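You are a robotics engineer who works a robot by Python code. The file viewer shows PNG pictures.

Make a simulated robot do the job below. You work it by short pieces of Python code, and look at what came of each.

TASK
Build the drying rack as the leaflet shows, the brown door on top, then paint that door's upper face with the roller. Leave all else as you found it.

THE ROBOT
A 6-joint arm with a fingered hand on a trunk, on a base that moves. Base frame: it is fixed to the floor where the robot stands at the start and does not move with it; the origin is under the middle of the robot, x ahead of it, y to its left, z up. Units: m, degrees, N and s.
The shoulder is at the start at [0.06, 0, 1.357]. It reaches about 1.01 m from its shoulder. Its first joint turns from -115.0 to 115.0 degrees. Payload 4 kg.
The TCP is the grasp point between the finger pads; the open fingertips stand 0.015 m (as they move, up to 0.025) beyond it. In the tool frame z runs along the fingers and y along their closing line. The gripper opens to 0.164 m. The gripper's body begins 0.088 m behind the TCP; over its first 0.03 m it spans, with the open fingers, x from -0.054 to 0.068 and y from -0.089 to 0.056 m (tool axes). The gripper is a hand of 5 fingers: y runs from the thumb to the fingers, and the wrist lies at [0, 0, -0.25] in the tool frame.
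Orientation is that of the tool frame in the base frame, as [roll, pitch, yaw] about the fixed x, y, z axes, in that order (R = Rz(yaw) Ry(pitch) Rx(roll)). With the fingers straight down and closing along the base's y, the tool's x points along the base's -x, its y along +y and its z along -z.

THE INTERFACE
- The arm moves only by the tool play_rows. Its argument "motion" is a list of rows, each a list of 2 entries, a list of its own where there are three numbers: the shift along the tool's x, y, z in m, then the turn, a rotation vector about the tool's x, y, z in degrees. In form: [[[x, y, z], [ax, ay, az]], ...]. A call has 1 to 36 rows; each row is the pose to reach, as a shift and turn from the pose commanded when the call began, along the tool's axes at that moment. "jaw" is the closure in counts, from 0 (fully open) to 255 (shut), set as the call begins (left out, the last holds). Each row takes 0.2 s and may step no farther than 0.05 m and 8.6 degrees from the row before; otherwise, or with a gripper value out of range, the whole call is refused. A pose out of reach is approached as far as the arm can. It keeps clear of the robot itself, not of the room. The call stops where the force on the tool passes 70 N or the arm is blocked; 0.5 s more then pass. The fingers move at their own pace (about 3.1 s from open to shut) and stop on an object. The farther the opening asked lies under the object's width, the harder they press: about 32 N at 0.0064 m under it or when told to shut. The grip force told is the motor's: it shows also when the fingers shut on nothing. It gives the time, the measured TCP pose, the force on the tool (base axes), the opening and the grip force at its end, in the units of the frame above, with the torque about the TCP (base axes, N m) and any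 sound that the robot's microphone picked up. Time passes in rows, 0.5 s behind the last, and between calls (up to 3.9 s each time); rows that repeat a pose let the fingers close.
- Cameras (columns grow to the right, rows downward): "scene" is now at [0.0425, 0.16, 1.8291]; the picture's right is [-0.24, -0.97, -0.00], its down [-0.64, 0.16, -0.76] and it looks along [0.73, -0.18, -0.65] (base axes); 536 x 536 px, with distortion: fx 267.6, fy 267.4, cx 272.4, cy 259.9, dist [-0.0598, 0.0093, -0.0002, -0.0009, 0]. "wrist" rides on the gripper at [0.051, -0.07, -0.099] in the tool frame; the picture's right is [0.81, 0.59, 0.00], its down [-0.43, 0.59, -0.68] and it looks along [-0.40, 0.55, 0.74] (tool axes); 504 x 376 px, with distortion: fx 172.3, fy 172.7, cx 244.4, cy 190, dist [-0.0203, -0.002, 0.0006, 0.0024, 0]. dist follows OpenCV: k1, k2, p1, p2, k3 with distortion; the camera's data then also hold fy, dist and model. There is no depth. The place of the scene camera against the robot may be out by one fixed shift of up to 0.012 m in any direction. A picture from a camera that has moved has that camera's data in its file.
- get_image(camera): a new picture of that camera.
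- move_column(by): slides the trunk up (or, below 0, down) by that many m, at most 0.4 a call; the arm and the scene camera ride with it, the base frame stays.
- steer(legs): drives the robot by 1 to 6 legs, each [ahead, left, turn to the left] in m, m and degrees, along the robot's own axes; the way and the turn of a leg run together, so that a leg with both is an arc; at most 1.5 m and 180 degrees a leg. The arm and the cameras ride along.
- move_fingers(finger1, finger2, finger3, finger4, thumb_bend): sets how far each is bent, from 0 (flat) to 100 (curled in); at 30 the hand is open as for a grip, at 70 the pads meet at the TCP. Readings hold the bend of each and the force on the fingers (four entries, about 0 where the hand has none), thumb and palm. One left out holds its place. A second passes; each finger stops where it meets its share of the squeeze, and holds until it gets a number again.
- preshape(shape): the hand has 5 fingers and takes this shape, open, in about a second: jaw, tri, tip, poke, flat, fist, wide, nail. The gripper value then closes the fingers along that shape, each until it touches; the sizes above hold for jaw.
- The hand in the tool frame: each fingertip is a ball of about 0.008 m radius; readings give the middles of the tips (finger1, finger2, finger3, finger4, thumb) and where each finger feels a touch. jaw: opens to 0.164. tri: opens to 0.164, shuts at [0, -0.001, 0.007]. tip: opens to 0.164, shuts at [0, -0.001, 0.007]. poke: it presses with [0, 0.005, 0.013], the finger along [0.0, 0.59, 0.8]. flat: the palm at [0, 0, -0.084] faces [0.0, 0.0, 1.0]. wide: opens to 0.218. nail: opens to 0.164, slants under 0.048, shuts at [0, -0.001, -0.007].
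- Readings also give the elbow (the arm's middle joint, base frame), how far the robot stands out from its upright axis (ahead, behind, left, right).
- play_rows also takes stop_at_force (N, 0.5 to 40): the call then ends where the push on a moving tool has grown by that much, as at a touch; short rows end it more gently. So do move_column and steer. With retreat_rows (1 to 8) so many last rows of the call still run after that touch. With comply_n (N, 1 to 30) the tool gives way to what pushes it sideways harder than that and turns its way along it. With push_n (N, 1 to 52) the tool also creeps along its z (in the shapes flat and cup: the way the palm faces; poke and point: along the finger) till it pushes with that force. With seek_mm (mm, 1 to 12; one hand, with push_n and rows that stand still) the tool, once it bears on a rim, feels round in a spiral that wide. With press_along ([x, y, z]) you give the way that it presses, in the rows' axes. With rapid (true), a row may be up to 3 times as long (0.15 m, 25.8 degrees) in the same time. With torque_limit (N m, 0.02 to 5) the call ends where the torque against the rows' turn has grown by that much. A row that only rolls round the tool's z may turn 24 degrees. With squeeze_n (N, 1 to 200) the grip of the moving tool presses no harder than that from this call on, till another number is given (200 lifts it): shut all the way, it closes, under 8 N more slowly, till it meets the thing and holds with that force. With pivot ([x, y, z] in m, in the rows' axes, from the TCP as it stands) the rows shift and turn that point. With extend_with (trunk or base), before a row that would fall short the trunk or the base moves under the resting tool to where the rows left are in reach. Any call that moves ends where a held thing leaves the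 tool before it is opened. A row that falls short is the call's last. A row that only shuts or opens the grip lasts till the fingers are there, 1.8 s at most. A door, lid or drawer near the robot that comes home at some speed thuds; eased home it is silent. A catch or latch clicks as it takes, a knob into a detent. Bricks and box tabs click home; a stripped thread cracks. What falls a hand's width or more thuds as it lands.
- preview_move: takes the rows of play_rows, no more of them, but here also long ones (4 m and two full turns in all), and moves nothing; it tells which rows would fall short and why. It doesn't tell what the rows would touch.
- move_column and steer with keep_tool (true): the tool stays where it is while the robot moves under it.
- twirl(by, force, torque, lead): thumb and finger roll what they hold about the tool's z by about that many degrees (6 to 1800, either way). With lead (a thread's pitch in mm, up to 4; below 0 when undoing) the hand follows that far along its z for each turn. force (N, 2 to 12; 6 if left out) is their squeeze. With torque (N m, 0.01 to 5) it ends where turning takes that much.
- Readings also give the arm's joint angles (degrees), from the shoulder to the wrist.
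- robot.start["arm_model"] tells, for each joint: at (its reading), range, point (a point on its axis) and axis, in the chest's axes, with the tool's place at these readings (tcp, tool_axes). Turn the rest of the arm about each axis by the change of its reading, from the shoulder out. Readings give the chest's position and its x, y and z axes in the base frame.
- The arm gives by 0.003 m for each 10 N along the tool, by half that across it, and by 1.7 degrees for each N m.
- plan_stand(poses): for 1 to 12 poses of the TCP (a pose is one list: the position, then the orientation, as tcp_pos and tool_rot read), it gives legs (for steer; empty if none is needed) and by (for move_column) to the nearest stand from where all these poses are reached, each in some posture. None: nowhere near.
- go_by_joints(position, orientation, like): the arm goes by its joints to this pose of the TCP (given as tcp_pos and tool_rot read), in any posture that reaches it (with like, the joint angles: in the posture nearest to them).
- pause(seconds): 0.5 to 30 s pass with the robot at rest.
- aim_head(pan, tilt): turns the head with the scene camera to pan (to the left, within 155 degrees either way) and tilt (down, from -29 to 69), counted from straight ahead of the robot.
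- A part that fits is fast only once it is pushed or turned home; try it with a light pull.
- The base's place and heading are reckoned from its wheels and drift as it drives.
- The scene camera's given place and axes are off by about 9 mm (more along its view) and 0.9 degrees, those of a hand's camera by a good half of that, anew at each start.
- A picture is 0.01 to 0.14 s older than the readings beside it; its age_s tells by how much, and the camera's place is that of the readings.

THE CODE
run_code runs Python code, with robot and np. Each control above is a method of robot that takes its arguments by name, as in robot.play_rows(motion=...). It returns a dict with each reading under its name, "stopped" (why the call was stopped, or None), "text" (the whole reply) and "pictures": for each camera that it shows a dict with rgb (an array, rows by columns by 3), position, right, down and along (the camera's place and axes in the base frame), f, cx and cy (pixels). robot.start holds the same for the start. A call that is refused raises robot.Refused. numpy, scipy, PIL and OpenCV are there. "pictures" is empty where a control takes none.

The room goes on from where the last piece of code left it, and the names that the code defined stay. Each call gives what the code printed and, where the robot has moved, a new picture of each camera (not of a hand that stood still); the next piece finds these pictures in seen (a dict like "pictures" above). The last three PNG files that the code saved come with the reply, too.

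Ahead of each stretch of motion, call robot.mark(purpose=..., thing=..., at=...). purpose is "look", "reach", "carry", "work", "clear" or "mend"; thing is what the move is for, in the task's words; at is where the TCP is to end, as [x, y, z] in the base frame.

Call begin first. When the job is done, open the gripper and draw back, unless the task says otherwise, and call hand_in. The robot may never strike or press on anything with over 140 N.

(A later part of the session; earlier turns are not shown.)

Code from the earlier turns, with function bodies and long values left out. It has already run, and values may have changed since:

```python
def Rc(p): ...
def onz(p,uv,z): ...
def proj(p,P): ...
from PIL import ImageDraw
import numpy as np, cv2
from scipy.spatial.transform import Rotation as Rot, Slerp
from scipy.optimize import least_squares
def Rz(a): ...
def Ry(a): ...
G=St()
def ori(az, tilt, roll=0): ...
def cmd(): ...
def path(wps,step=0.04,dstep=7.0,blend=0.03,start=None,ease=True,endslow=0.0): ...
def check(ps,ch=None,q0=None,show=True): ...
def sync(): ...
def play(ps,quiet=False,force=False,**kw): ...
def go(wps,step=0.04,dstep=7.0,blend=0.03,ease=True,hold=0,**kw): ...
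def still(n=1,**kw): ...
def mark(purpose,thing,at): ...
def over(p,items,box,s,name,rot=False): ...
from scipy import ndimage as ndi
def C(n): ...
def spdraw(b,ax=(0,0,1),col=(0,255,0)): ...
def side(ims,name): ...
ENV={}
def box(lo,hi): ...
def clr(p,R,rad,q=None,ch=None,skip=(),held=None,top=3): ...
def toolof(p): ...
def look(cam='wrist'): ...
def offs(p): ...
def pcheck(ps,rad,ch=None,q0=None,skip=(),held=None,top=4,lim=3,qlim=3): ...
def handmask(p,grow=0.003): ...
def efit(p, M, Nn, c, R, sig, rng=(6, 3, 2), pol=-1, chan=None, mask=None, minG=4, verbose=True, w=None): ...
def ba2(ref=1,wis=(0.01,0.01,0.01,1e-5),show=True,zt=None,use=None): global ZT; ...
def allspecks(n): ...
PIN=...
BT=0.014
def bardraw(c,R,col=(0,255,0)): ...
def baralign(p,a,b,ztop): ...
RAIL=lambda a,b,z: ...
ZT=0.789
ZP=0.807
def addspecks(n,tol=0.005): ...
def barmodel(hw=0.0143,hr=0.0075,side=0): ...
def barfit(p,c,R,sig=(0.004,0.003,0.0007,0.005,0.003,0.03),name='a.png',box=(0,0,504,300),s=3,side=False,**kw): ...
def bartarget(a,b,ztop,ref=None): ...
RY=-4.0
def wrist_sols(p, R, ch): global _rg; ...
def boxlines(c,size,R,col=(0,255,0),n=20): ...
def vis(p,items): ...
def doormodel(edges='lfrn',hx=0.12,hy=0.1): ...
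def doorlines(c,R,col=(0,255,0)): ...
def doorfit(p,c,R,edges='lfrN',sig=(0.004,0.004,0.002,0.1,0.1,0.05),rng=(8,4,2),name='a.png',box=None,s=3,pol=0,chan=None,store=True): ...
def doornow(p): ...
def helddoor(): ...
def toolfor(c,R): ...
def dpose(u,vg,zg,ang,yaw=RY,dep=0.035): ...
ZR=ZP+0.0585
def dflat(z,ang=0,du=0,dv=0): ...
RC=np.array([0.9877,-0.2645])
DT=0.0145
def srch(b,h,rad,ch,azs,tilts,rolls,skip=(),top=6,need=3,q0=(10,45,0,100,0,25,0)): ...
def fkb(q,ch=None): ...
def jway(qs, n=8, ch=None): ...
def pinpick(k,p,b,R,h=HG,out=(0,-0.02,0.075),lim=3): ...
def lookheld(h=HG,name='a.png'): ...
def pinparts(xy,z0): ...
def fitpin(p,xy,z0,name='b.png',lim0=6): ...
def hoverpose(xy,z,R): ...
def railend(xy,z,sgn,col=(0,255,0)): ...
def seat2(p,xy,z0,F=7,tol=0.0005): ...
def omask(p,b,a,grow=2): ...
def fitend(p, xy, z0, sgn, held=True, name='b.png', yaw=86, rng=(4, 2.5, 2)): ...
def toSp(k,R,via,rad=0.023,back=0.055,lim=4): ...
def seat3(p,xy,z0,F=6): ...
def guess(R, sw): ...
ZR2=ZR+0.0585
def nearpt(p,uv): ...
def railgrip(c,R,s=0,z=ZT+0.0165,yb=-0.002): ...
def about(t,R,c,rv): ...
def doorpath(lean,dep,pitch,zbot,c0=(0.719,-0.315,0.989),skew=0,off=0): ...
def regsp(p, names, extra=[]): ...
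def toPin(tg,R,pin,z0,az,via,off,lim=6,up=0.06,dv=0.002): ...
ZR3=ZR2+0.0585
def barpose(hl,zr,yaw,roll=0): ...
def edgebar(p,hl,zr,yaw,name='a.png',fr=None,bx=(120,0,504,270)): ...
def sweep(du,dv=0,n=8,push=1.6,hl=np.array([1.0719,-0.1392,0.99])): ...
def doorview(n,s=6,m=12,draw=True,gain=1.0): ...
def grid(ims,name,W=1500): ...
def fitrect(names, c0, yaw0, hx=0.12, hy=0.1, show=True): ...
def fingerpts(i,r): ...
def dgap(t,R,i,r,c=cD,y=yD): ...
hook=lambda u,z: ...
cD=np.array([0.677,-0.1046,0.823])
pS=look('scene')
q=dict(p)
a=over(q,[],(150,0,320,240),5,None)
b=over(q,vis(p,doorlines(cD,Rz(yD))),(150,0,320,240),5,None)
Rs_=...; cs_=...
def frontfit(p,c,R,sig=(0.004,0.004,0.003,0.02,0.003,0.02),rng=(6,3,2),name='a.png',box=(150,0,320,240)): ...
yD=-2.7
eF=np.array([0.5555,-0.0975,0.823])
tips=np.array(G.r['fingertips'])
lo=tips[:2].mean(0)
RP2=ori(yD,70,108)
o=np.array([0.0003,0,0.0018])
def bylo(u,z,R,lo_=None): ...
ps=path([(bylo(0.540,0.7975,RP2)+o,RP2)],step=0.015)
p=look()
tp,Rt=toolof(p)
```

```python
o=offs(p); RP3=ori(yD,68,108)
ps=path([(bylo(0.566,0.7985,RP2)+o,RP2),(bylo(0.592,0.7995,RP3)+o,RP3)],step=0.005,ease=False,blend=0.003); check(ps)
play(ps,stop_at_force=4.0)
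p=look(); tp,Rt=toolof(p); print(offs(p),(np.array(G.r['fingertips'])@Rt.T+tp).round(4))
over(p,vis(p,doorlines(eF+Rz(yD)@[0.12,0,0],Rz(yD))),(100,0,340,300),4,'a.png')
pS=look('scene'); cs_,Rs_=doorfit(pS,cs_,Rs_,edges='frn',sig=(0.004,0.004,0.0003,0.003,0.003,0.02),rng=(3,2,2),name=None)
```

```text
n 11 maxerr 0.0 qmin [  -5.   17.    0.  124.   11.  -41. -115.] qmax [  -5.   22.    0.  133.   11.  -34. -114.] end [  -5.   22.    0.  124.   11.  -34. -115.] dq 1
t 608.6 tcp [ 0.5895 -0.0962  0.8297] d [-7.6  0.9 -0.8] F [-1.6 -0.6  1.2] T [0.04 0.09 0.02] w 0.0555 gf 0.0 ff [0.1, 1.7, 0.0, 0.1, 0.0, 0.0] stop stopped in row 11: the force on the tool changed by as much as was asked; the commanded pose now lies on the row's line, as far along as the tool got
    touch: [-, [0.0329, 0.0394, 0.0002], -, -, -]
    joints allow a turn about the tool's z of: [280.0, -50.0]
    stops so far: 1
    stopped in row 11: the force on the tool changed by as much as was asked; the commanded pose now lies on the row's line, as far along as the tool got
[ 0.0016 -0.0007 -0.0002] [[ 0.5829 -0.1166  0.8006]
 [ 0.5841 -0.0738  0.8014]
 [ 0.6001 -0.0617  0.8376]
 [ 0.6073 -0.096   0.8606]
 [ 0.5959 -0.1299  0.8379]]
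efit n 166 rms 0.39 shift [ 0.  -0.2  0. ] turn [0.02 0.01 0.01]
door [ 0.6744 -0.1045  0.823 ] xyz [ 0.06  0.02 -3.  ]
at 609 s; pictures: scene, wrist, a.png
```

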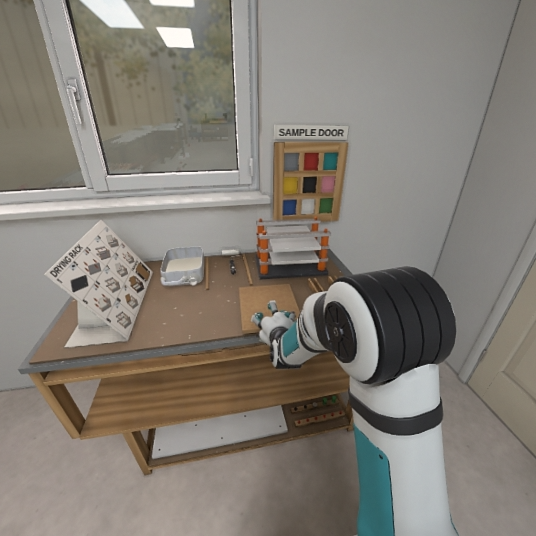

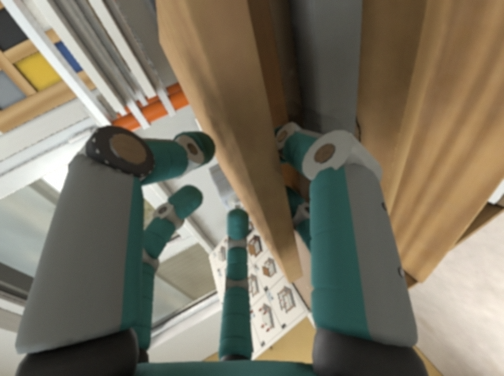

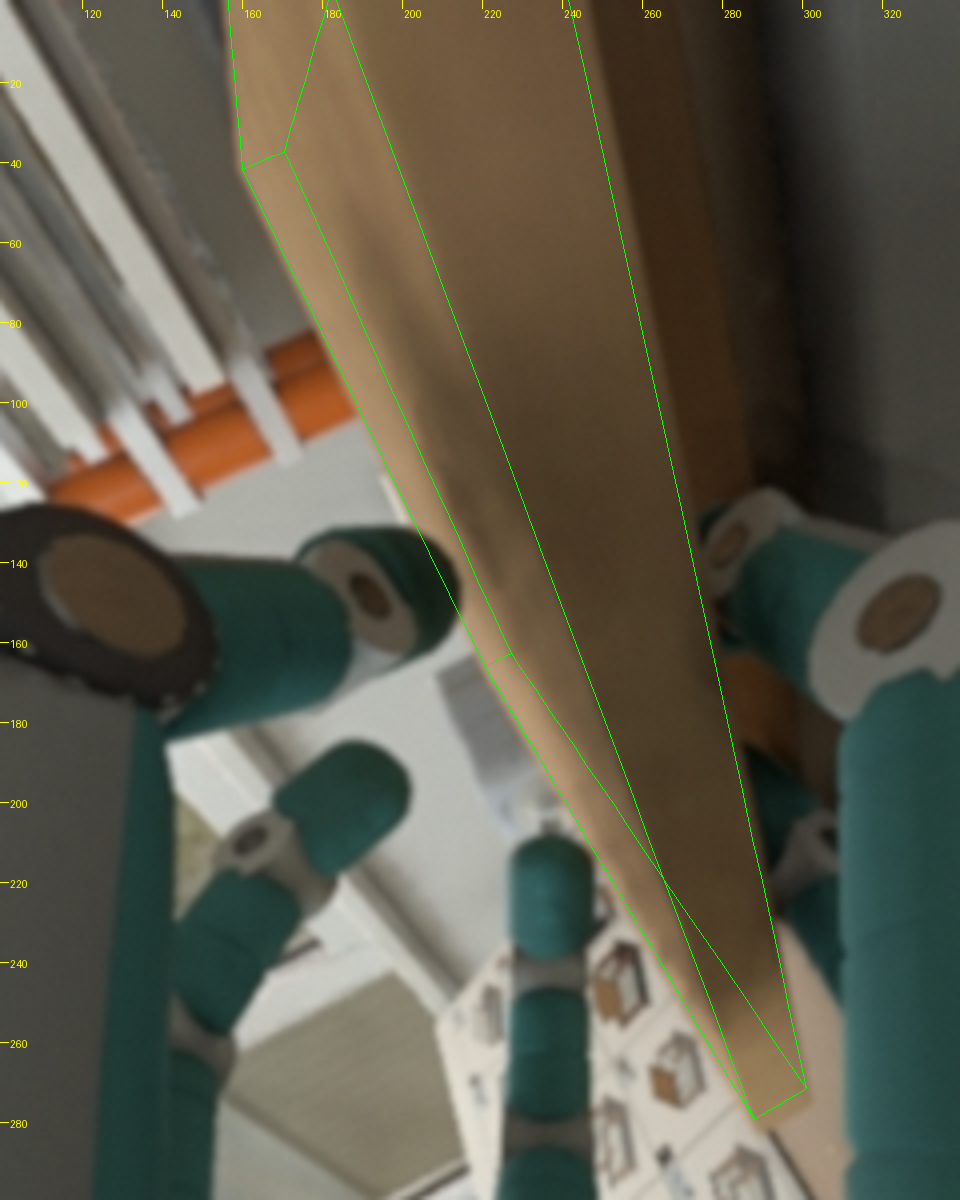

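```python
sync(); t,Rr=cmd(); o=t-tp; RP4=ori(yD,73,108); print(o)
o=np.array([0.0012,0.0,0.001])
ps=path([(bylo(0.582,0.8075,RP3)+o,RP3),(bylo(0.5615,0.8075,RP4)+o,RP4),(bylo(0.5615,0.7985,RP4)+o,RP4)],step=0.006,blend=0.002); check(ps)
mark('work','brown door',ps[-1][0]); play(ps)
p=look(); tp,Rt=toolof(p); print(offs(p),(np.array(G.r['fingertips'])@Rt.T+tp).round(4))
pS=look('scene'); cs_,Rs_=doorfit(pS,cs_-[0.018,0,0],Rs_,edges='frn',sig=(0.01,0.004,0.0003,0.003,0.003,0.02),rng=(4,2,2),box=(225,275,320,350),s=8,name='b.png')
over(p,vis(p,doorlines(cs_+[0.001,0.001,0],Rs_)),(100,0,340,300),4,'a.png')
```

```text
[ 0.0016 -0.0007 -0.0002]
n 9 maxerr 0.0 qmin [  -5.   19.    0.  125.   10.  -45. -115.] qmax [  -5.   21.    0.  131.   11.  -34. -113.] end [  -5.   20.    0.  131.   10.  -45. -113.] dq 2
t 610.9 tcp [ 0.5625 -0.0981  0.8297] d [-1.5 -0.5  1. ] F [ 0.6 -0.1 -0.1] T [-0.02  0.02 -0.01] w 0.0555 gf 0.1 ff [0.0, 0.0, 0.0, 0.0, 0.0, 0.0] stop None
    joints allow a turn about the tool's z of: [280.0, -60.0]
    stops so far: 1
[ 0.002  -0.0002  0.0002] [[ 0.5591 -0.1167  0.8009]
 [ 0.5612 -0.0768  0.7999]
 [ 0.5738 -0.0636  0.8368]
 [ 0.5787 -0.0978  0.8606]
 [ 0.569  -0.1318  0.8374]]
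efit n 167 rms 0.43 shift [-1.2  0.5 -0. ] turn [ 0.02 -0.01  0.16]
door [ 0.6552 -0.1039  0.8229] xyz [ 0.08  0.01 -2.84]
at 611 s; pictures: scene, wrist, b.png, a.png
```

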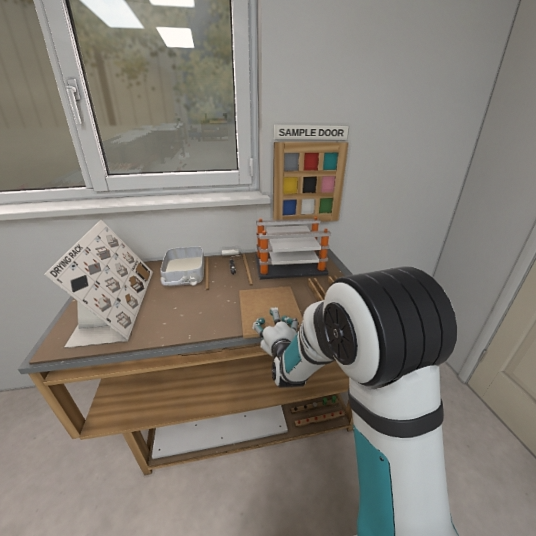

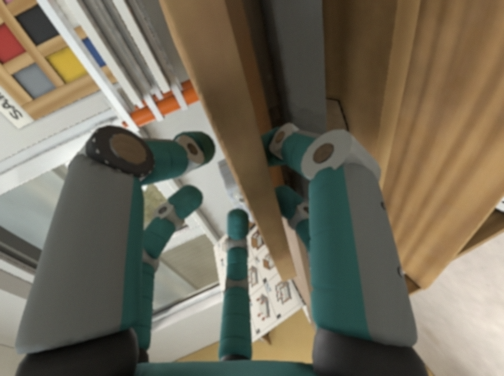

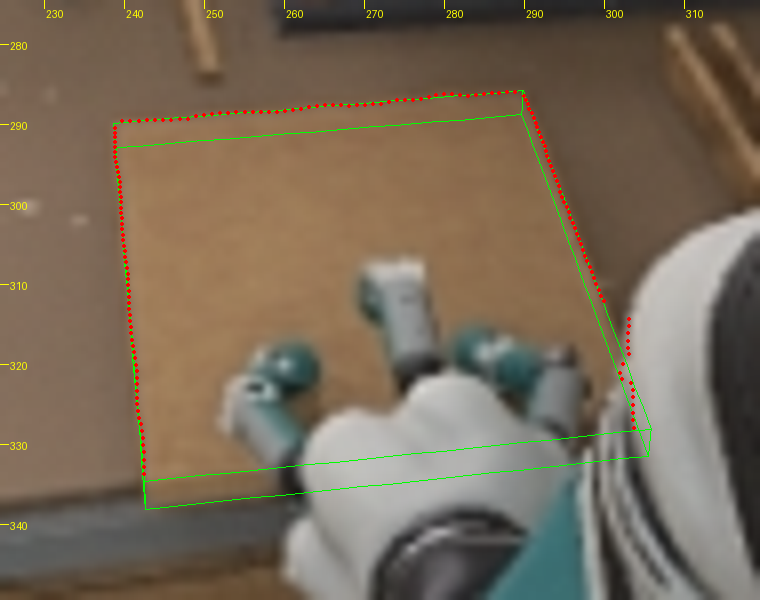

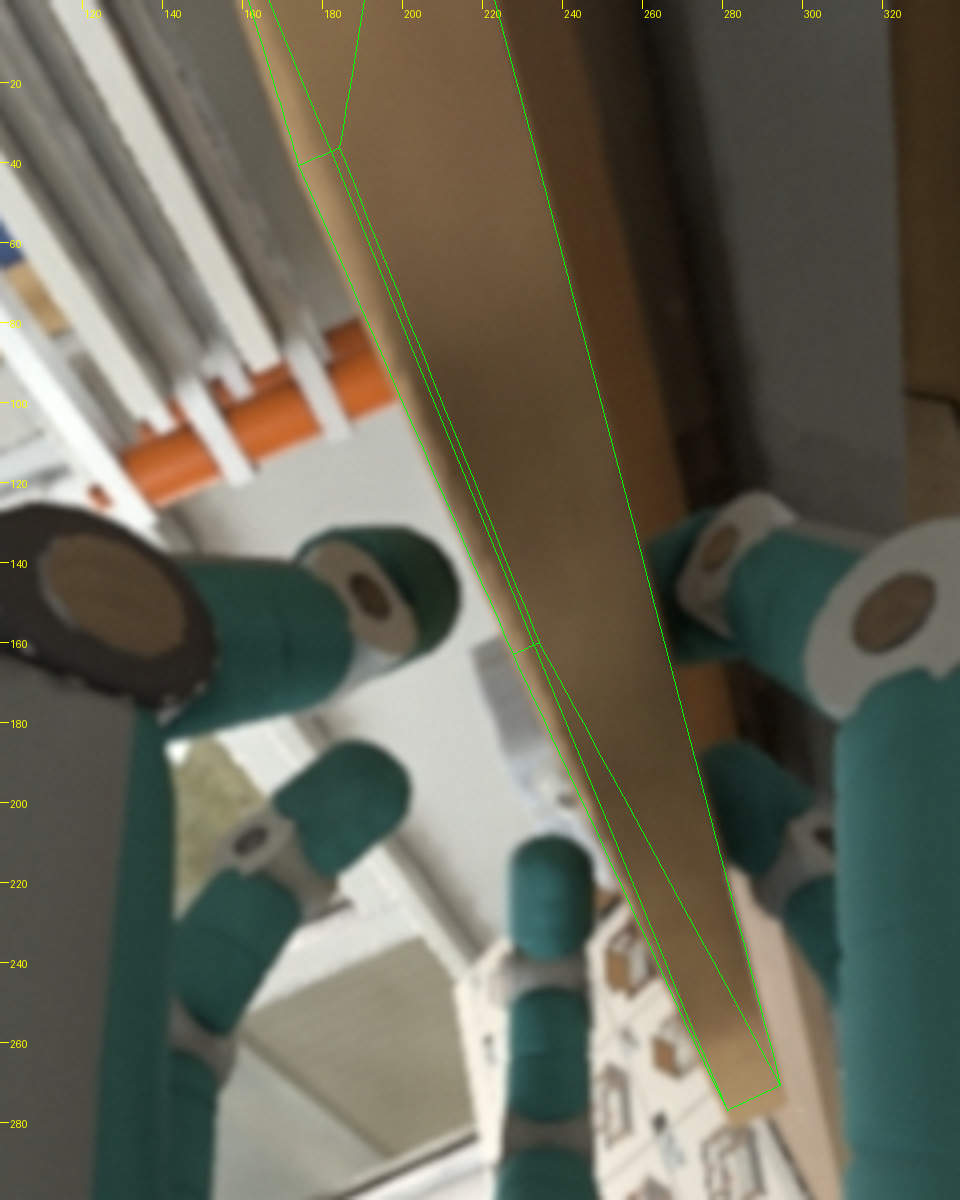

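```python
t,Rr=cmd(); mark('reach','brown door',t+[0.021,0,0])
ps=path([(t+[0.021,-0.001,-0.0005],Rr)],step=0.006); play(ps)
p=look(); tp,Rt=toolof(p); print(offs(p),(np.array(G.r['fingertips'])@Rt.T+tp).round(4))
pS=look('scene'); cs_,Rs_=doorfit(pS,cs_,Rs_,edges='frn',sig=(0.01,0.004,0.0003,0.003,0.003,0.02),rng=(4,2,2),name=None)
```

```text
t 612.6 tcp [ 0.583  -0.0997  0.8293] d [-2.  -1.1  1.1] F [-4.1  0.8  4.7] T [0.04 0.18 0.03] w 0.0553 gf 0.1 ff [1.5, 3.8, 0.1, 0.1, 0.0, 0.1] stop None
    touch: [[0.046, -0.012, 0.0043], [0.0301, 0.0379, 0.0018], -, -, -]
    joints allow a turn about the tool's z of: [280.0, -60.0]
    stops so far: 1
[ 0.0014  0.0006 -0.0002] [[ 0.581  -0.1195  0.8002]
 [ 0.5826 -0.0787  0.8013]
 [ 0.5954 -0.0654  0.8367]
 [ 0.6004 -0.0996  0.8605]
 [ 0.5906 -0.1335  0.8373]]
efit n 158 rms 0.41 shift [ 0.2 -0.  -0. ] turn [ 0.02 -0.01  0.05]
door [ 0.6554 -0.104   0.8229] xyz [ 0.09 -0.   -2.79]
at 613 s; pictures: scene, wrist
```

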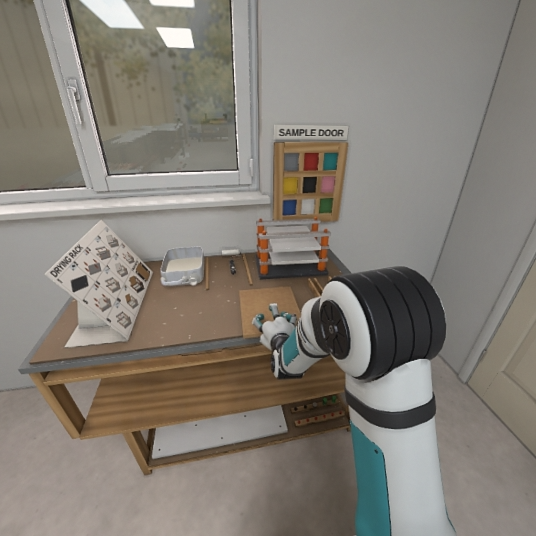

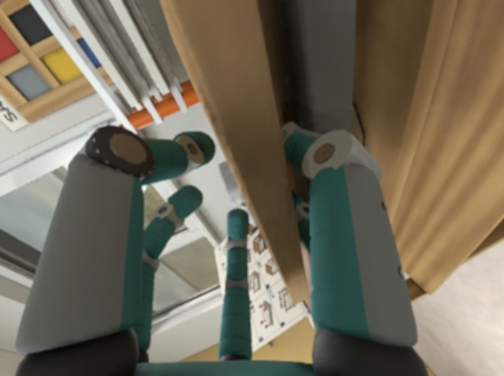

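```python
lo2=lo*[0.79,0.79,1]; RP5=ori(yD,85,108); o=np.array([0.001,0,0.0005])
ps=path([(bylo(0.580,0.809,RP4)+o,RP4),(bylo(0.5805,0.819,RP5,lo2)+o,RP5)],step=0.008,dstep=3.5,blend=0.002); check(ps)
mark('reach','brown door',ps[-1][0])
play(ps[:2],quiet=True) if False else None
play(ps,jaw=190,squeeze_n=30); print(G.r['bend'],np.hypot(*np.array(G.r['fingertips'])[:,:2].T).round(4))
p=look(); pS=look('scene')
cs_,Rs_=doorfit(pS,cs_+[0,0,0.010],Rz(-2.8)@Ry(5),edges='frn',sig=(0.004,0.004,0.002,0.01,0.02,0.02),rng=(4,2,2),box=(225,275,320,350),s=8,name='b.png')
```

```text
n 7 maxerr 0.0 qmin [  -5.   21.    0.  127.    8.  -62. -113.] qmax [  -5.   27.    0.  130.   10.  -42. -111.] end [  -5.   27.    0.  130.    8.  -62. -111.] dq 5
t 614.5 tcp [ 0.5744 -0.0985  0.8409] d [-1.8 -0.3 -1.5] F [-1.   0.3 -3.2] T [-0.03  0.02 -0.01] w 0.0427 gf 0.0 ff [1.6, 1.5, 0.0, 0.0, 0.1, 0.1] stop None
    touch: [[0.0205, -0.0092, 0.0059], [0.0109, 0.0184, 0.0053], -, -, -]
    joints allow a turn about the tool's z of: [280.0, -60.0]
    stops so far: 1
[61.0, 61.0, 62.0, 62.0, 59.0] [0.0262 0.0265 0.0244 0.0256 0.0268]
efit n 165 rms 0.47 shift [-0.1  0.1 -1.1] turn [ 0.1  -0.43  0.29]
door [ 0.6552 -0.1038  0.8319] xyz [ 0.12  4.57 -2.51]
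at 615 s; pictures: scene, wrist, b.png
```

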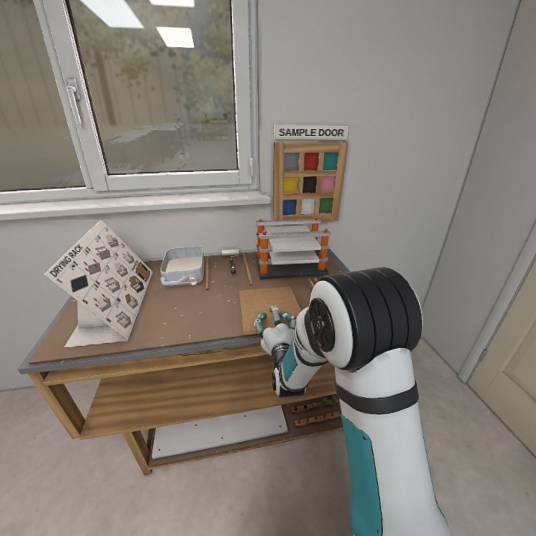

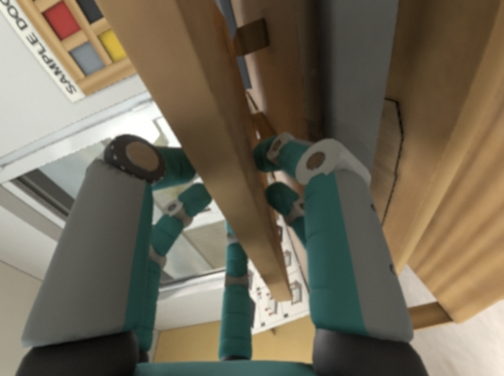

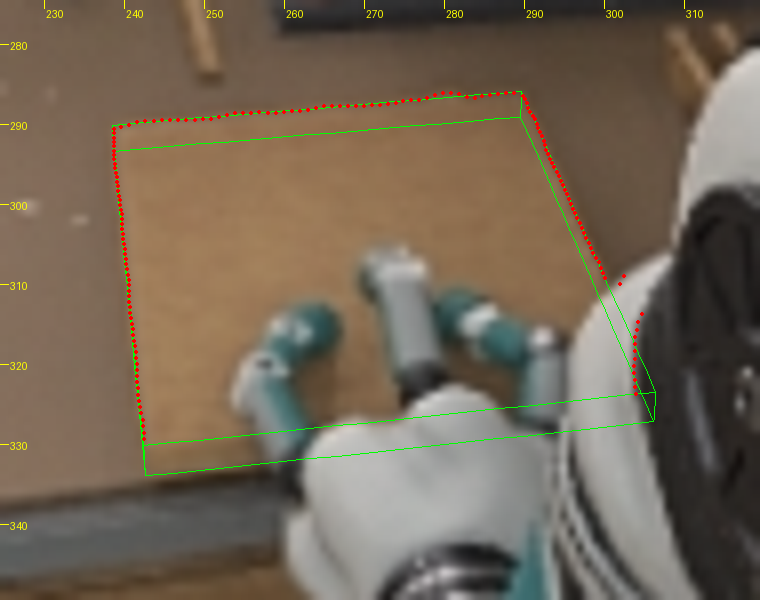

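```python
still(4,jaw=255,squeeze_n=30); print(G.r['bend'],np.hypot(*np.array(G.r['fingertips'])[:,:2].T).round(4))
ENV.pop('brown'); ENV['bat1']=box([0.635,-0.185,0.785],[0.80,-0.167,0.8085]); ENV['bat2']=box([0.635,-0.088,0.785],[0.80,-0.068,0.8085])
cR=np.r_[RC[:2],ZR3+DT]
t,Rr=cmd(); mark('carry','brown door',cR+Rz(RY)@[-0.105,0,0])
RP6=ori(yD,92,108); ps=path([(t+[0,0,0.025],RP6)],step=0.008,dstep=2.5); check(ps); play(ps)
p=look(); pS=look('scene')
cs_,Rs_=doorfit(pS,cs_+[0,0,0.030],Rz(-2.6)@Ry(2),edges='frn',sig=(0.003,0.004,0.01,0.02,0.05,0.02),rng=(5,3,2),box=(225,265,320,350),s=8,name='b.png')
```

```text
t 618.3 tcp [ 0.5763 -0.0989  0.8414] d [ 0.1 -0.7 -1. ] F [ 1.5  0.5 -0.5] T [ 0.12 -0.18  0.06] w 0.0098 gf 30.0 ff [22.8, 22.1, 0.0, 0.1, 0.1, 0.0] stop None
    mean force: [0.33, 0.26, -1.93]
    touch: [[0.0197, -0.0018, 0.0043], [0.0144, 0.0133, 0.0041], -, -, -]
    joints allow a turn about the tool's z of: [280.0, -60.0]
    stops so far: 1
[63.0, 64.0, 70.0, 68.0, 72.0] [0.0253 0.0248 0.0073 0.0079 0.004 ]
n 6 maxerr 0.0 qmin [  -5.   27.    0.  130.    8.  -70. -111.] qmax [  -5.   27.    0.  130.    8.  -62. -111.] end [  -5.   27.    0.  130.    8.  -70. -111.] dq 2
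t 619.8 tcp [ 0.5759 -0.0975  0.8654] d [-0.3  0.7 -2. ] F [-0.7  0.3 -4.9] T [ 0.01  0.39 -0.02] w 0.01 gf 30.2 ff [26.0, 24.0, 50.2, 0.0, 4.4, 0.1] stop None
    touch: [[0.0198, -0.002, 0.0068], [0.0161, 0.0119, 0.0074], [-0.0005, 0.0053, 0.0073], -, [0.0067, -0.0155, -0.0135]]
    joints allow a turn about the tool's z of: [280.0, -60.0]
    stops so far: 1
efit n 161 rms 0.26 shift [-1.  -1.2 -5.9] turn [-3.59  0.14  0.76]
door [ 0.6539 -0.105   0.856 ] xyz [-3.56  2.16 -1.84]
at 620 s; pictures: scene, wrist, b.png
```

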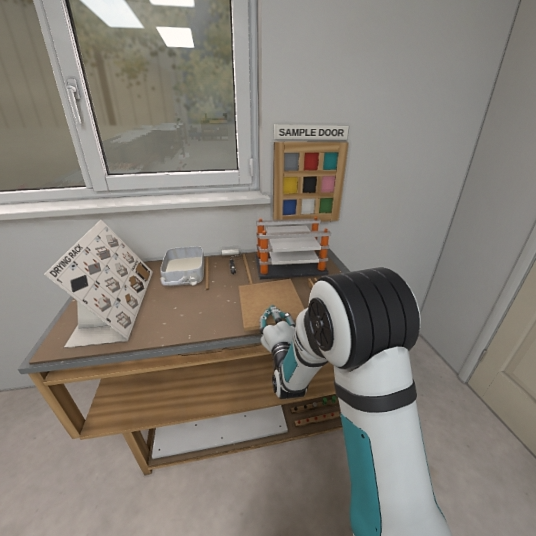

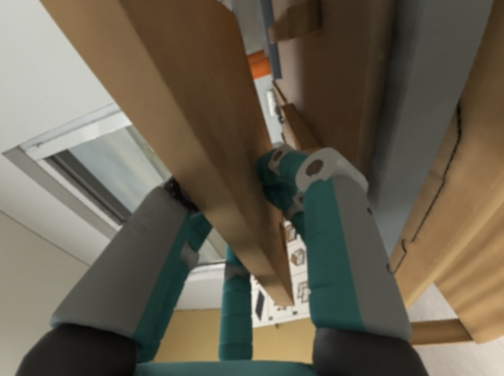

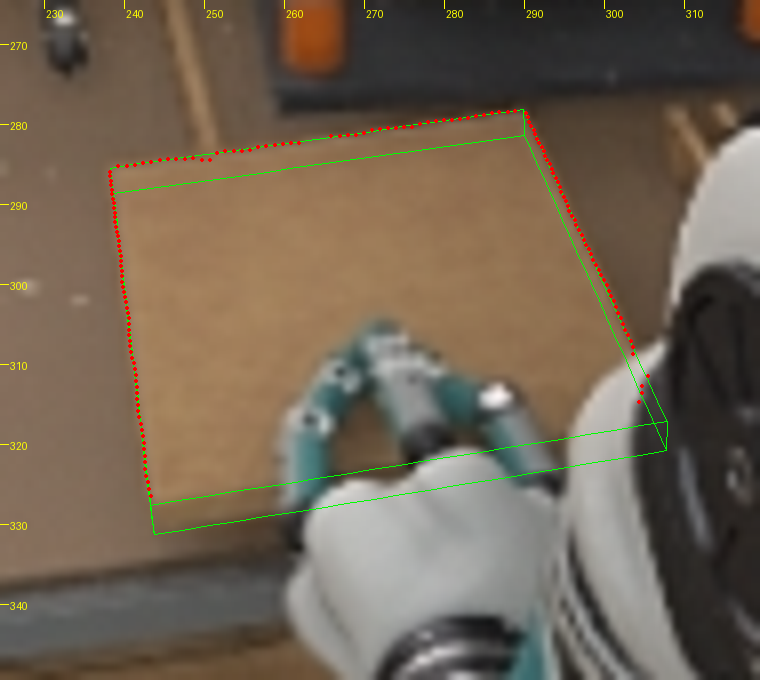

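```python
def edgepts(q,P,T,k,chan,mask=None,minG=3):
    g=cv2.GaussianBlur(chan.astype(np.float32),(0,0),0.6); H,W=g.shape
    uv=proj(q,P); tt=proj(q,P+T*1e-4)-uv; n=np.c_[tt[:,1],-tt[:,0]]; n/=np.linalg.norm(n,axis=1,keepdims=True)+1e-12
    z=(P-q['position'])@Rc(q); t=np.arange(-k-1,k+1.01,0.25); XY=uv[:,None]+n[:,None]*t[None,:,None]
    ok=(XY[...,0].min(1)>1)&(XY[...,0].max(1)<W-2)&(XY[...,1].min(1)>1)&(XY[...,1].max(1)<H-2)&(z[:,2]>0.45*np.hypot(z[:,0],z[:,1]))
    if mask is not None: ok&=ndi.map_coordinates(mask,[XY[...,1],XY[...,0]],order=0,mode='nearest').max(1)==0
    pr=ndi.map_coordinates(g,[XY[...,1],XY[...,0]],order=3,mode='nearest'); gr=np.abs(np.gradient(pr,axis=1)*4)
    i=gr.argmax(1); ok&=(i>2)&(i<len(t)-3)&(gr.max(1)>minG)
    ww=np.clip(gr-0.6*gr.max(1,keepdims=True),0,None)*(np.abs(t[None]-t[i][:,None])<2); ts=(ww*t).sum(1)/(ww.sum(1)+1e-9)
    return ok,(uv+n*ts[:,None])[ok],n[ok]
def dedges(keys):
    S=np.linspace(-0.96,0.96,40); M=[];T=[]
    for k in keys:
        z=0 if k.islower() else -DT; k=k.lower()
        if k in 'lr': M.append(np.c_[S*0+(0.12 if k=='r' else -0.12),S*0.1,S*0+z]); T.append(np.tile([0,1.,0],(40,1)))
        elif k in 'fn': M.append(np.c_[S*0.12,S*0+(0.1 if k=='f' else -0.1),S*0+z]); T.append(np.tile([1.,0,0],(40,1)))
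        elif k=='v': s=np.linspace(-.012,-.0025,10); M.append(np.c_[s*0-.12,s*0+.1,s]); T.append(np.tile([0,0,1.],(10,1)))
    return np.concatenate(M),np.concatenate(T)
def dfit2(views,c,R,sig=(0.004,0.004,0.004,0.05,0.05,0.03),rng=(6,3,2),name='a.png'):
    x=np.zeros(6); pose=lambda x:(c+R@x[:3],R@Rot.from_rotvec(x[3:]).as_matrix())
    for k in rng:
        cc,RR=pose(x); D=[]
        for q,keys in views:
            M,T=dedges(keys); w=q['cam']=='wrist'; a=q['rgb'].astype(np.float32)
            ok,E,n=edgepts(q,cc+M@RR.T,T@RR.T,k if w else min(k,3),(a[...,0]*2-a[...,2]*1.6) if w else a[...,0]*1.6-a[...,2],handmask(q,0.0) if w else None); D.append((q,M[ok],E,n,1.5 if w else 0.5))
        def f(x):
            cc,RR=pose(x); return np.concatenate([((proj(q,cc+M@RR.T)-E)*n).sum(1)/s for q,M,E,n,s in D]+[x/sig])
        s=least_squares(f,x,loss='cauchy',f_scale=0.7,x_scale=np.array(sig)); x=s.x
    cc,RR=pose(x); print('door',cc.round(4),'xyz',Rot.from_matrix(RR).as_euler('xyz',degrees=True).round(2),'n',[len(d[1]) for d in D],'med %.2f'%np.median(np.abs(s.fun)))
    ims=[]
    for q,M,E,n,_ in D:
        if q['cam']=='wrist': bx=(20,0,340,330); sc=3
        else: uv=proj(q,cc)[0]; bx=(int(uv[0]-55),int(uv[1]-45),int(uv[0]+55),int(uv[1]+45)); sc=7
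        im=over(q,vis(q,doorlines(cc,RR)),bx,sc,None); d=ImageDraw.Draw(im)
        for e in (E-bx[:2]+.5)*sc: d.ellipse([e[0]-1.5,e[1]-1.5,e[0]+1.5,e[1]+1.5],fill=(255,0,0))
        ims.append(im)
    if name: side(ims,name)
    return cc,RR
cc,RR=dfit2([(p,'lLRFv'),(pS,'frn')],cs_,Rs_)
tp,Rt=toolof(p); G.dc=Rt.T@(cc-tp); G.dR=Rt.T@RR; print(RR.T@(tp-cc), (((np.array(G.r['fingertips'])@Rt.T+tp)-cc)@RR*1e3).round(1))
```

```text
door [ 0.6487 -0.1044  0.8592] xyz [-3.23  1.75 -1.56] n [79, 112] med 0.23
[-0.0745  0.0034  0.0037] [[-68.6  -4.3 -20.2]
 [-69.9  10.2 -20.6]
 [-68.3  10.5   5.2]
 [-66.1   4.1  11.2]
 [-69.5  -0.4   5.4]]
at 620 s; pictures: a.png
```

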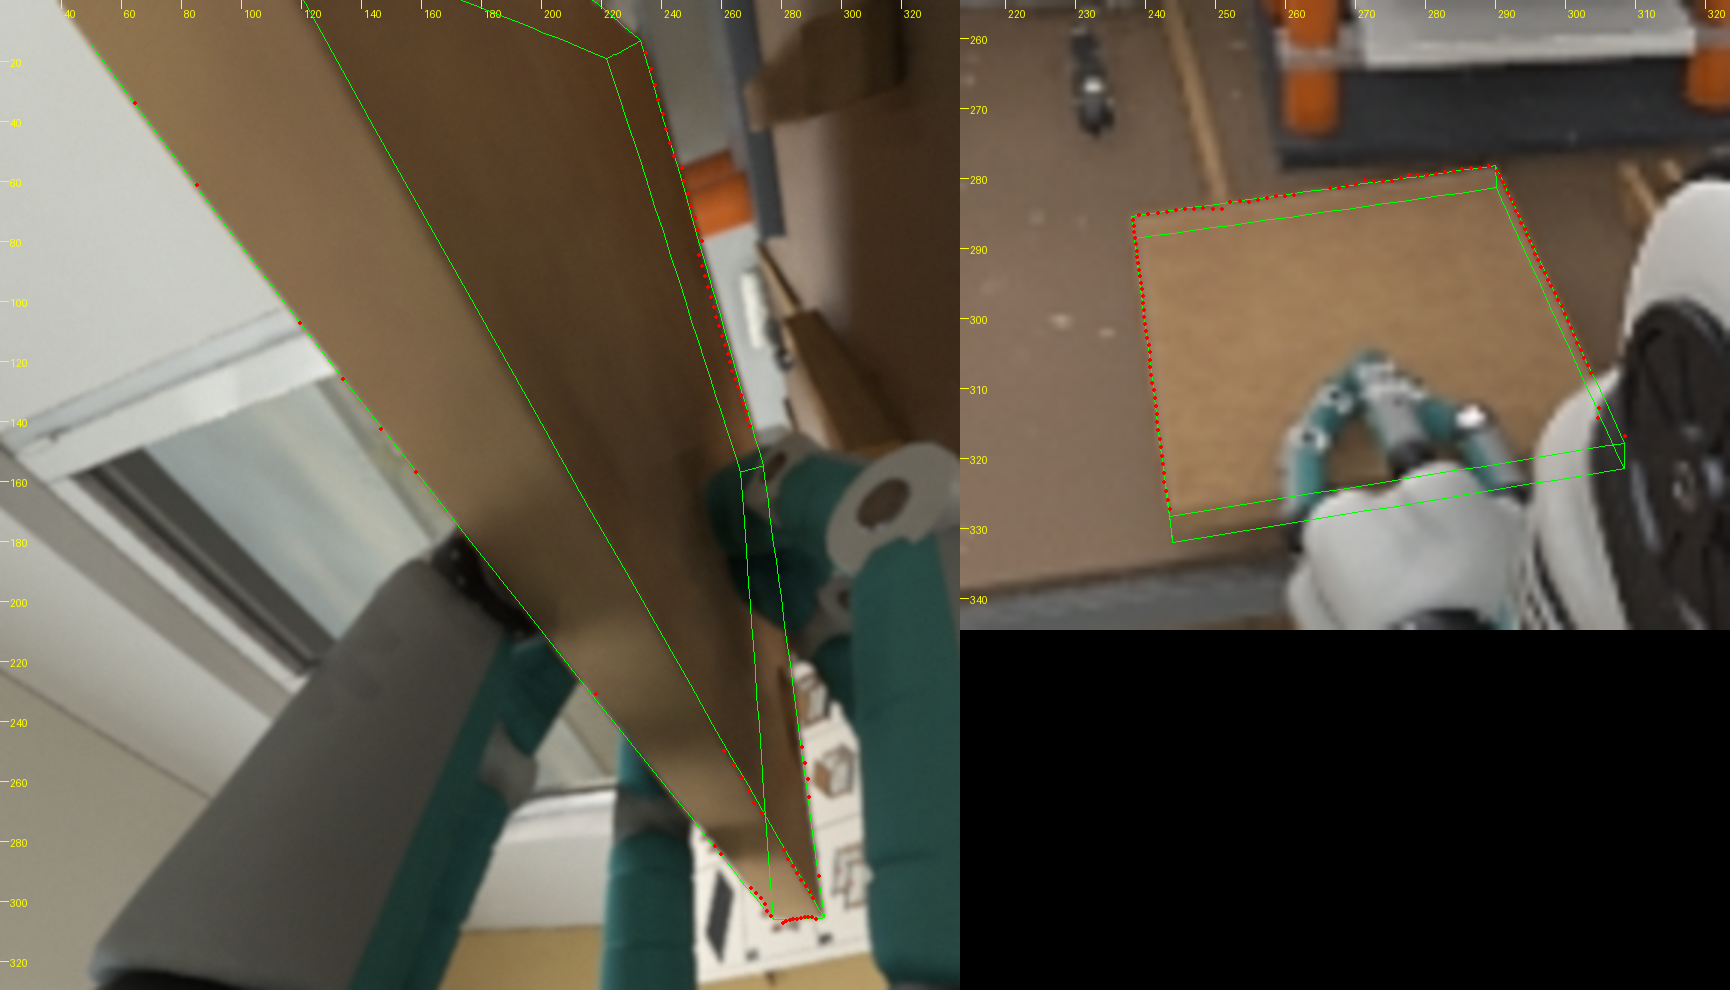

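```python
def doorT(du,dz,pitch=0,dv=0,cR_=None,yaw=None):
    c0=cR if cR_ is None else cR_; y=RY if yaw is None else yaw
    return toolfor(c0+Rz(y)@[du,dv,dz],Rz(y)@Ry(pitch))
t,Rr=cmd(); o=offs(p); print(o)
w=[doorT(-0.31,-0.04,1,0.06),doorT(-0.26,0.03,1,0.005),doorT(-0.15,0.028,1),doorT(-0.045,0.018,1)]
ps=path(w,step=0.03,blend=0.03,dstep=4)
RG=[0.025,0.025,0.008,0.008,0.008]
Q=pcheck(ps,RG,held=helddoor(),lim=6)
play(ps); p=look(); nW=G.last; pS=look('scene'); nS=G.last
cc,RR=doornow(p); print(cc,Rot.from_matrix(RR).as_euler('xyz',degrees=True))
cc,RR=dfit2([(p,'lLRFv'),(pS,'frn')],cc,RR)
```

```text
[0.0017 0.0005 0.0025]
n 17 maxerr 0.0 qmin [  -4.   17.    0.   60.  -10.  -69. -111.] qmax [ 11.  51.   0. 130.   7. -24. -96.] end [  9.  51.   0.  60. -10. -24. -96.] dq 8
  clear [(15.3, 'railF3', 'held', 16), (17.6, 'railN3', 'held', 16), (22.7, 'NL3', 'held', 16), (23.7, 'FR3', 'held', 16)]
t 624.2 tcp [ 0.8677 -0.2536  1.0216] d [-1.2 -0.8  1.6] F [-0.4 -0.3 -5.2] T [ 0.03  0.41 -0.02] w 0.0101 gf 30.3 ff [31.8, 30.5, 54.1, 0.0, 7.1, 0.1] stop None
    touch: [[0.0208, 0.0007, 0.0068], [0.0193, 0.0099, 0.0066], [-0.0007, 0.0054, 0.0061], -, [0.0062, -0.0157, -0.0141]]
    joints allow a turn about the tool's z of: [270.0, -70.0]
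    stops so far: 1
[ 0.9412 -0.2616  1.0159] [-0.0283  0.8323 -4.2069]
door [ 0.9478 -0.2614  1.0139] xyz [ 0.18  2.42 -4.43] n [101, 106] med 0.60
at 624 s; pictures: scene, wrist, a.png
```

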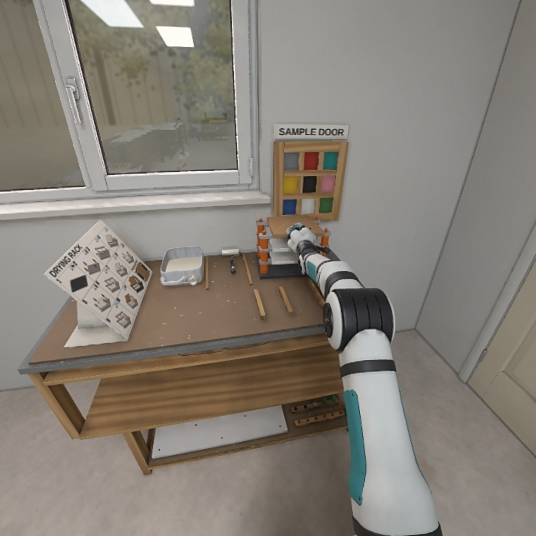

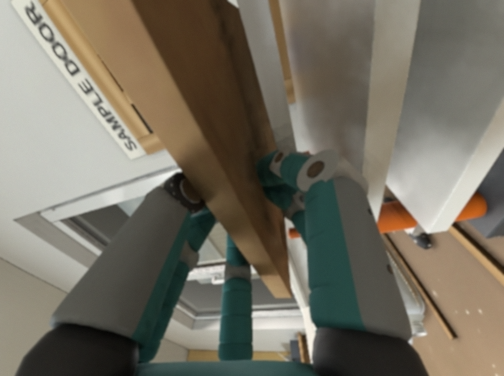

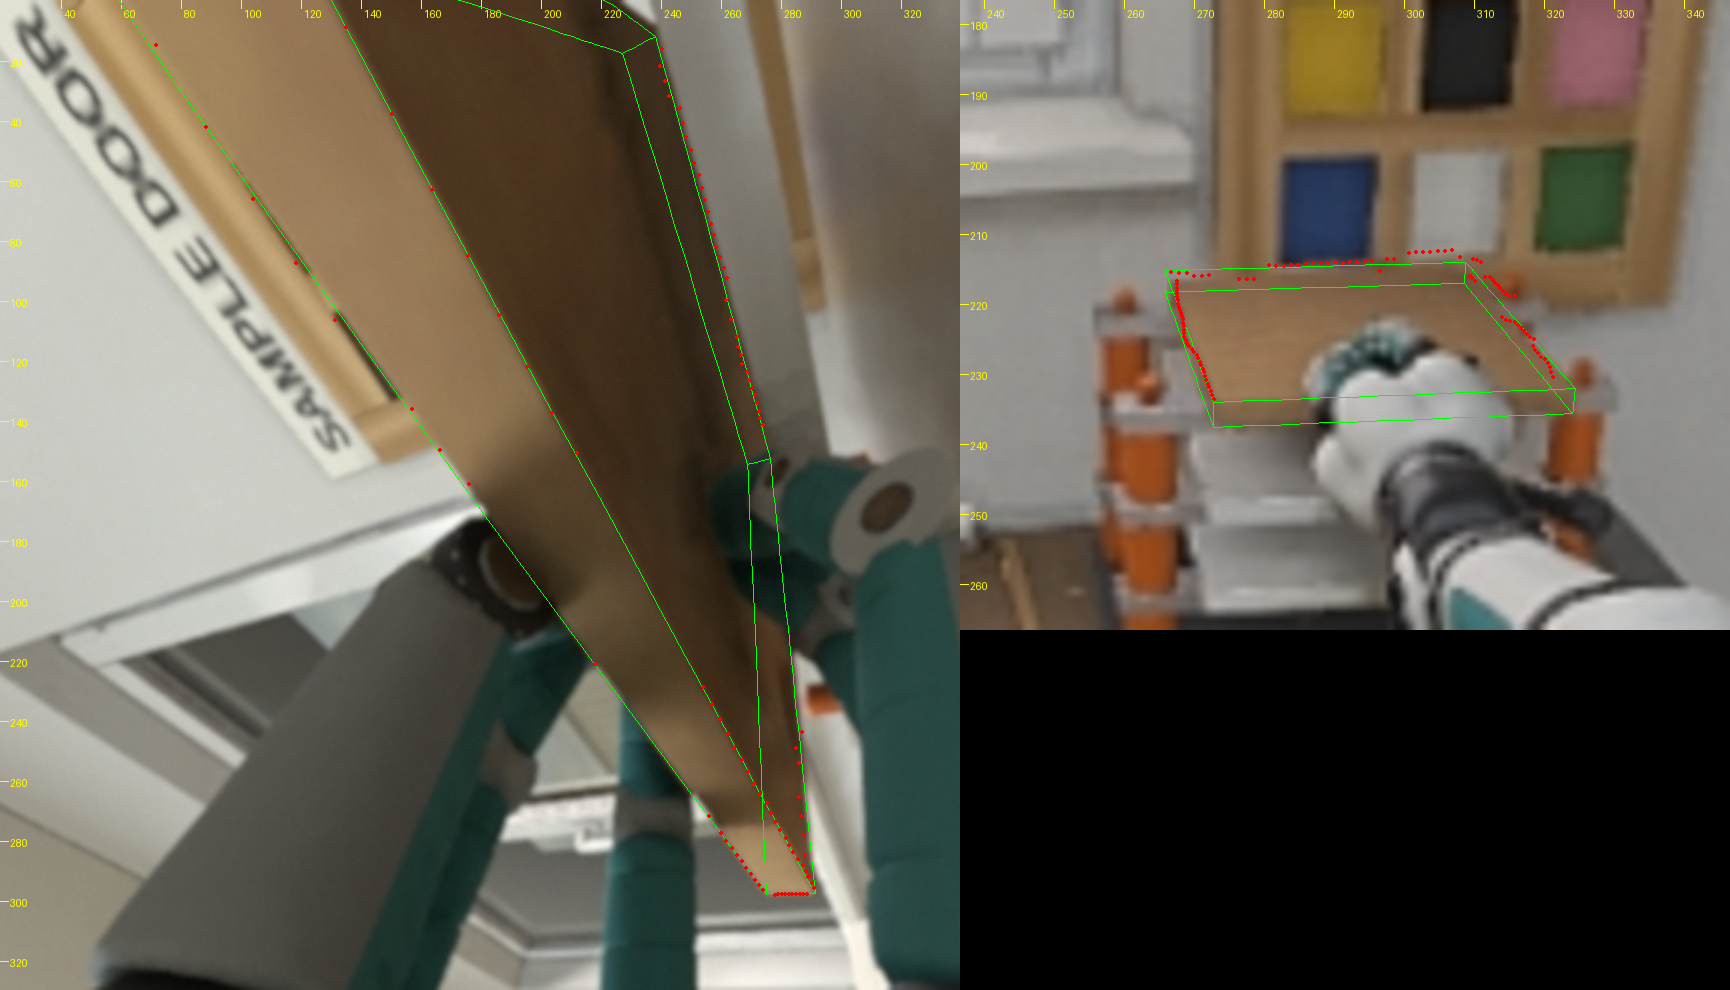

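```python
def pintop(q,k,z=ZR3+0.009):
    uv=proj(q,np.r_[PIN[k],z])[0]; x0,y0=int(round(uv[0])),int(round(uv[1])); a=q['rgb'][y0-4:y0+4,x0-4:x0+5].astype(float); w=np.clip(a[...,0]-a[...,2]-55,0,None)
    Y,X=np.mgrid[y0-4:y0+4,x0-4:x0+5]; return np.array([(w*X).sum(),(w*Y).sum()])/w.sum(),uv
q=C('S203')
for k in PIN:
    m,uv=pintop(q,k); print(k,(m-uv).round(2),'dv mm',round(-(m-uv)[0]*np.linalg.norm(np.r_[PIN[k],1]-q['position'])/267.6*1e3,1))
c1,R1=dfit2([(pS,'fn')],cc,RR,sig=(0.0005,0.004,0.0005,0.001,0.001,0.01),name=None)
L=boxlines(ENV['railN3'][1],[0.3,0.028,BT],Rz(86),(0,255,0))+boxlines(ENV['doorL2'][1],ENV['doorL2'][2]*2,ENV['doorL2'][3],(255,255,0))+[l for k in('NL','FL') for z in (ZP,ZR,ZR2) for l in spdraw(np.r_[PIN[k],z],col=(0,255,255))]
over(p,vis(p,L),(220,0,504,300),4,'a.png')
tp,Rt=toolof(p); G.dc=Rt.T@(cc-tp); G.dR=Rt.T@RR; T=np.array(G.r['fingertips'])@Rt.T+tp; print(((T-cR)@Rz(RY)).round(4),((cc-cR)@Rz(RY)).round(4))
```

```text
NL [-1.6  -1.92] dv mm 6.5
FL [1.15 0.06] dv mm -5.3
FR [ 1.09 -1.51] dv mm -5.2
NR [ 0.71 -0.03] dv mm -3.0
door [ 0.9478 -0.2617  1.0137] xyz [ 0.18  2.42 -4.64] n [70] med 0.64
[[-0.1166 -0.0024 -0.0012]
 [-0.116   0.0092 -0.0001]
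 [-0.1149  0.0104  0.0245]
 [-0.1125  0.004   0.0311]
 [-0.1172  0.      0.0246]] [-0.04    0.0003  0.0169]
at 624 s; pictures: a.png
```

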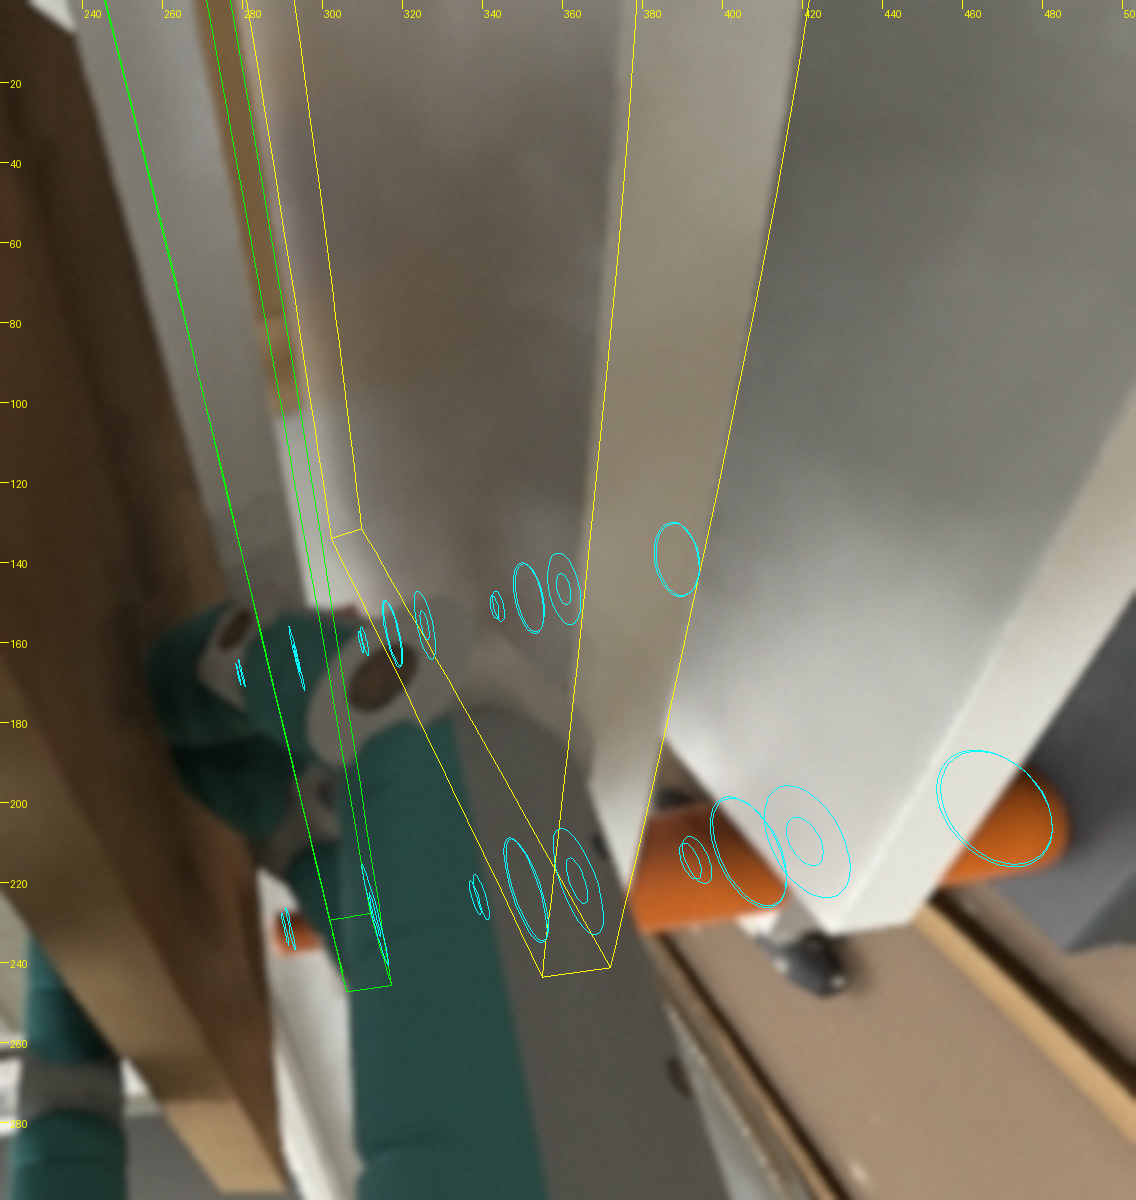

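```python
o=offs(p); t1,R1=doorT(-0.027,0.008,0.8); t2,R2=doorT(-0.027,-0.005,0.3)
corr=toolof(p)[1].T@cmd()[1]
go([(t1+o,R1)],step=0.008,dstep=1.5,quiet=True)
r=go([(t2+o,R2)],step=0.002,dstep=1.5,ease=False,stop_at_force=6)
p=look(); pS=look('scene'); cc,RR=doornow(p); cc,RR=dfit2([(p,'lLv'),(pS,'frn')],cc,RR); print(((cc-cR)@Rz(RY)).round(4))
```

```text
t 627.8 tcp [ 0.8796 -0.2568  1.0057] d [-2.  -2.2 10.6] F [-0.3  0.7 -1. ] T [0.06 0.21 0.  ] w 0.0101 gf 29.8 ff [30.7, 29.4, 56.8, 0.0, 5.5, 0.0] stop stopped in row 6: the force on the tool changed by as much as was asked; the commanded pose now lies on the row's line, as far along as the tool got
    touch: [[0.0212, 0.0008, 0.0062], [0.019, 0.0104, 0.0061], [-0.0004, 0.005, 0.0054], -, [0.0062, -0.0148, -0.0141]]
    joints allow a turn about the tool's z of: [270.0, -70.0]
    stops so far: 1
    stopped in row 6: the force on the tool changed by as much as was asked; the commanded pose now lies on the row's line, as far along as the tool got
door [ 0.9597 -0.265   1.0041] xyz [-0.27 -1.35 -3.76] n [59, 109] med 0.37
[-0.0279 -0.0025  0.0071]
at 628 s; pictures: scene, wrist, a.png
```

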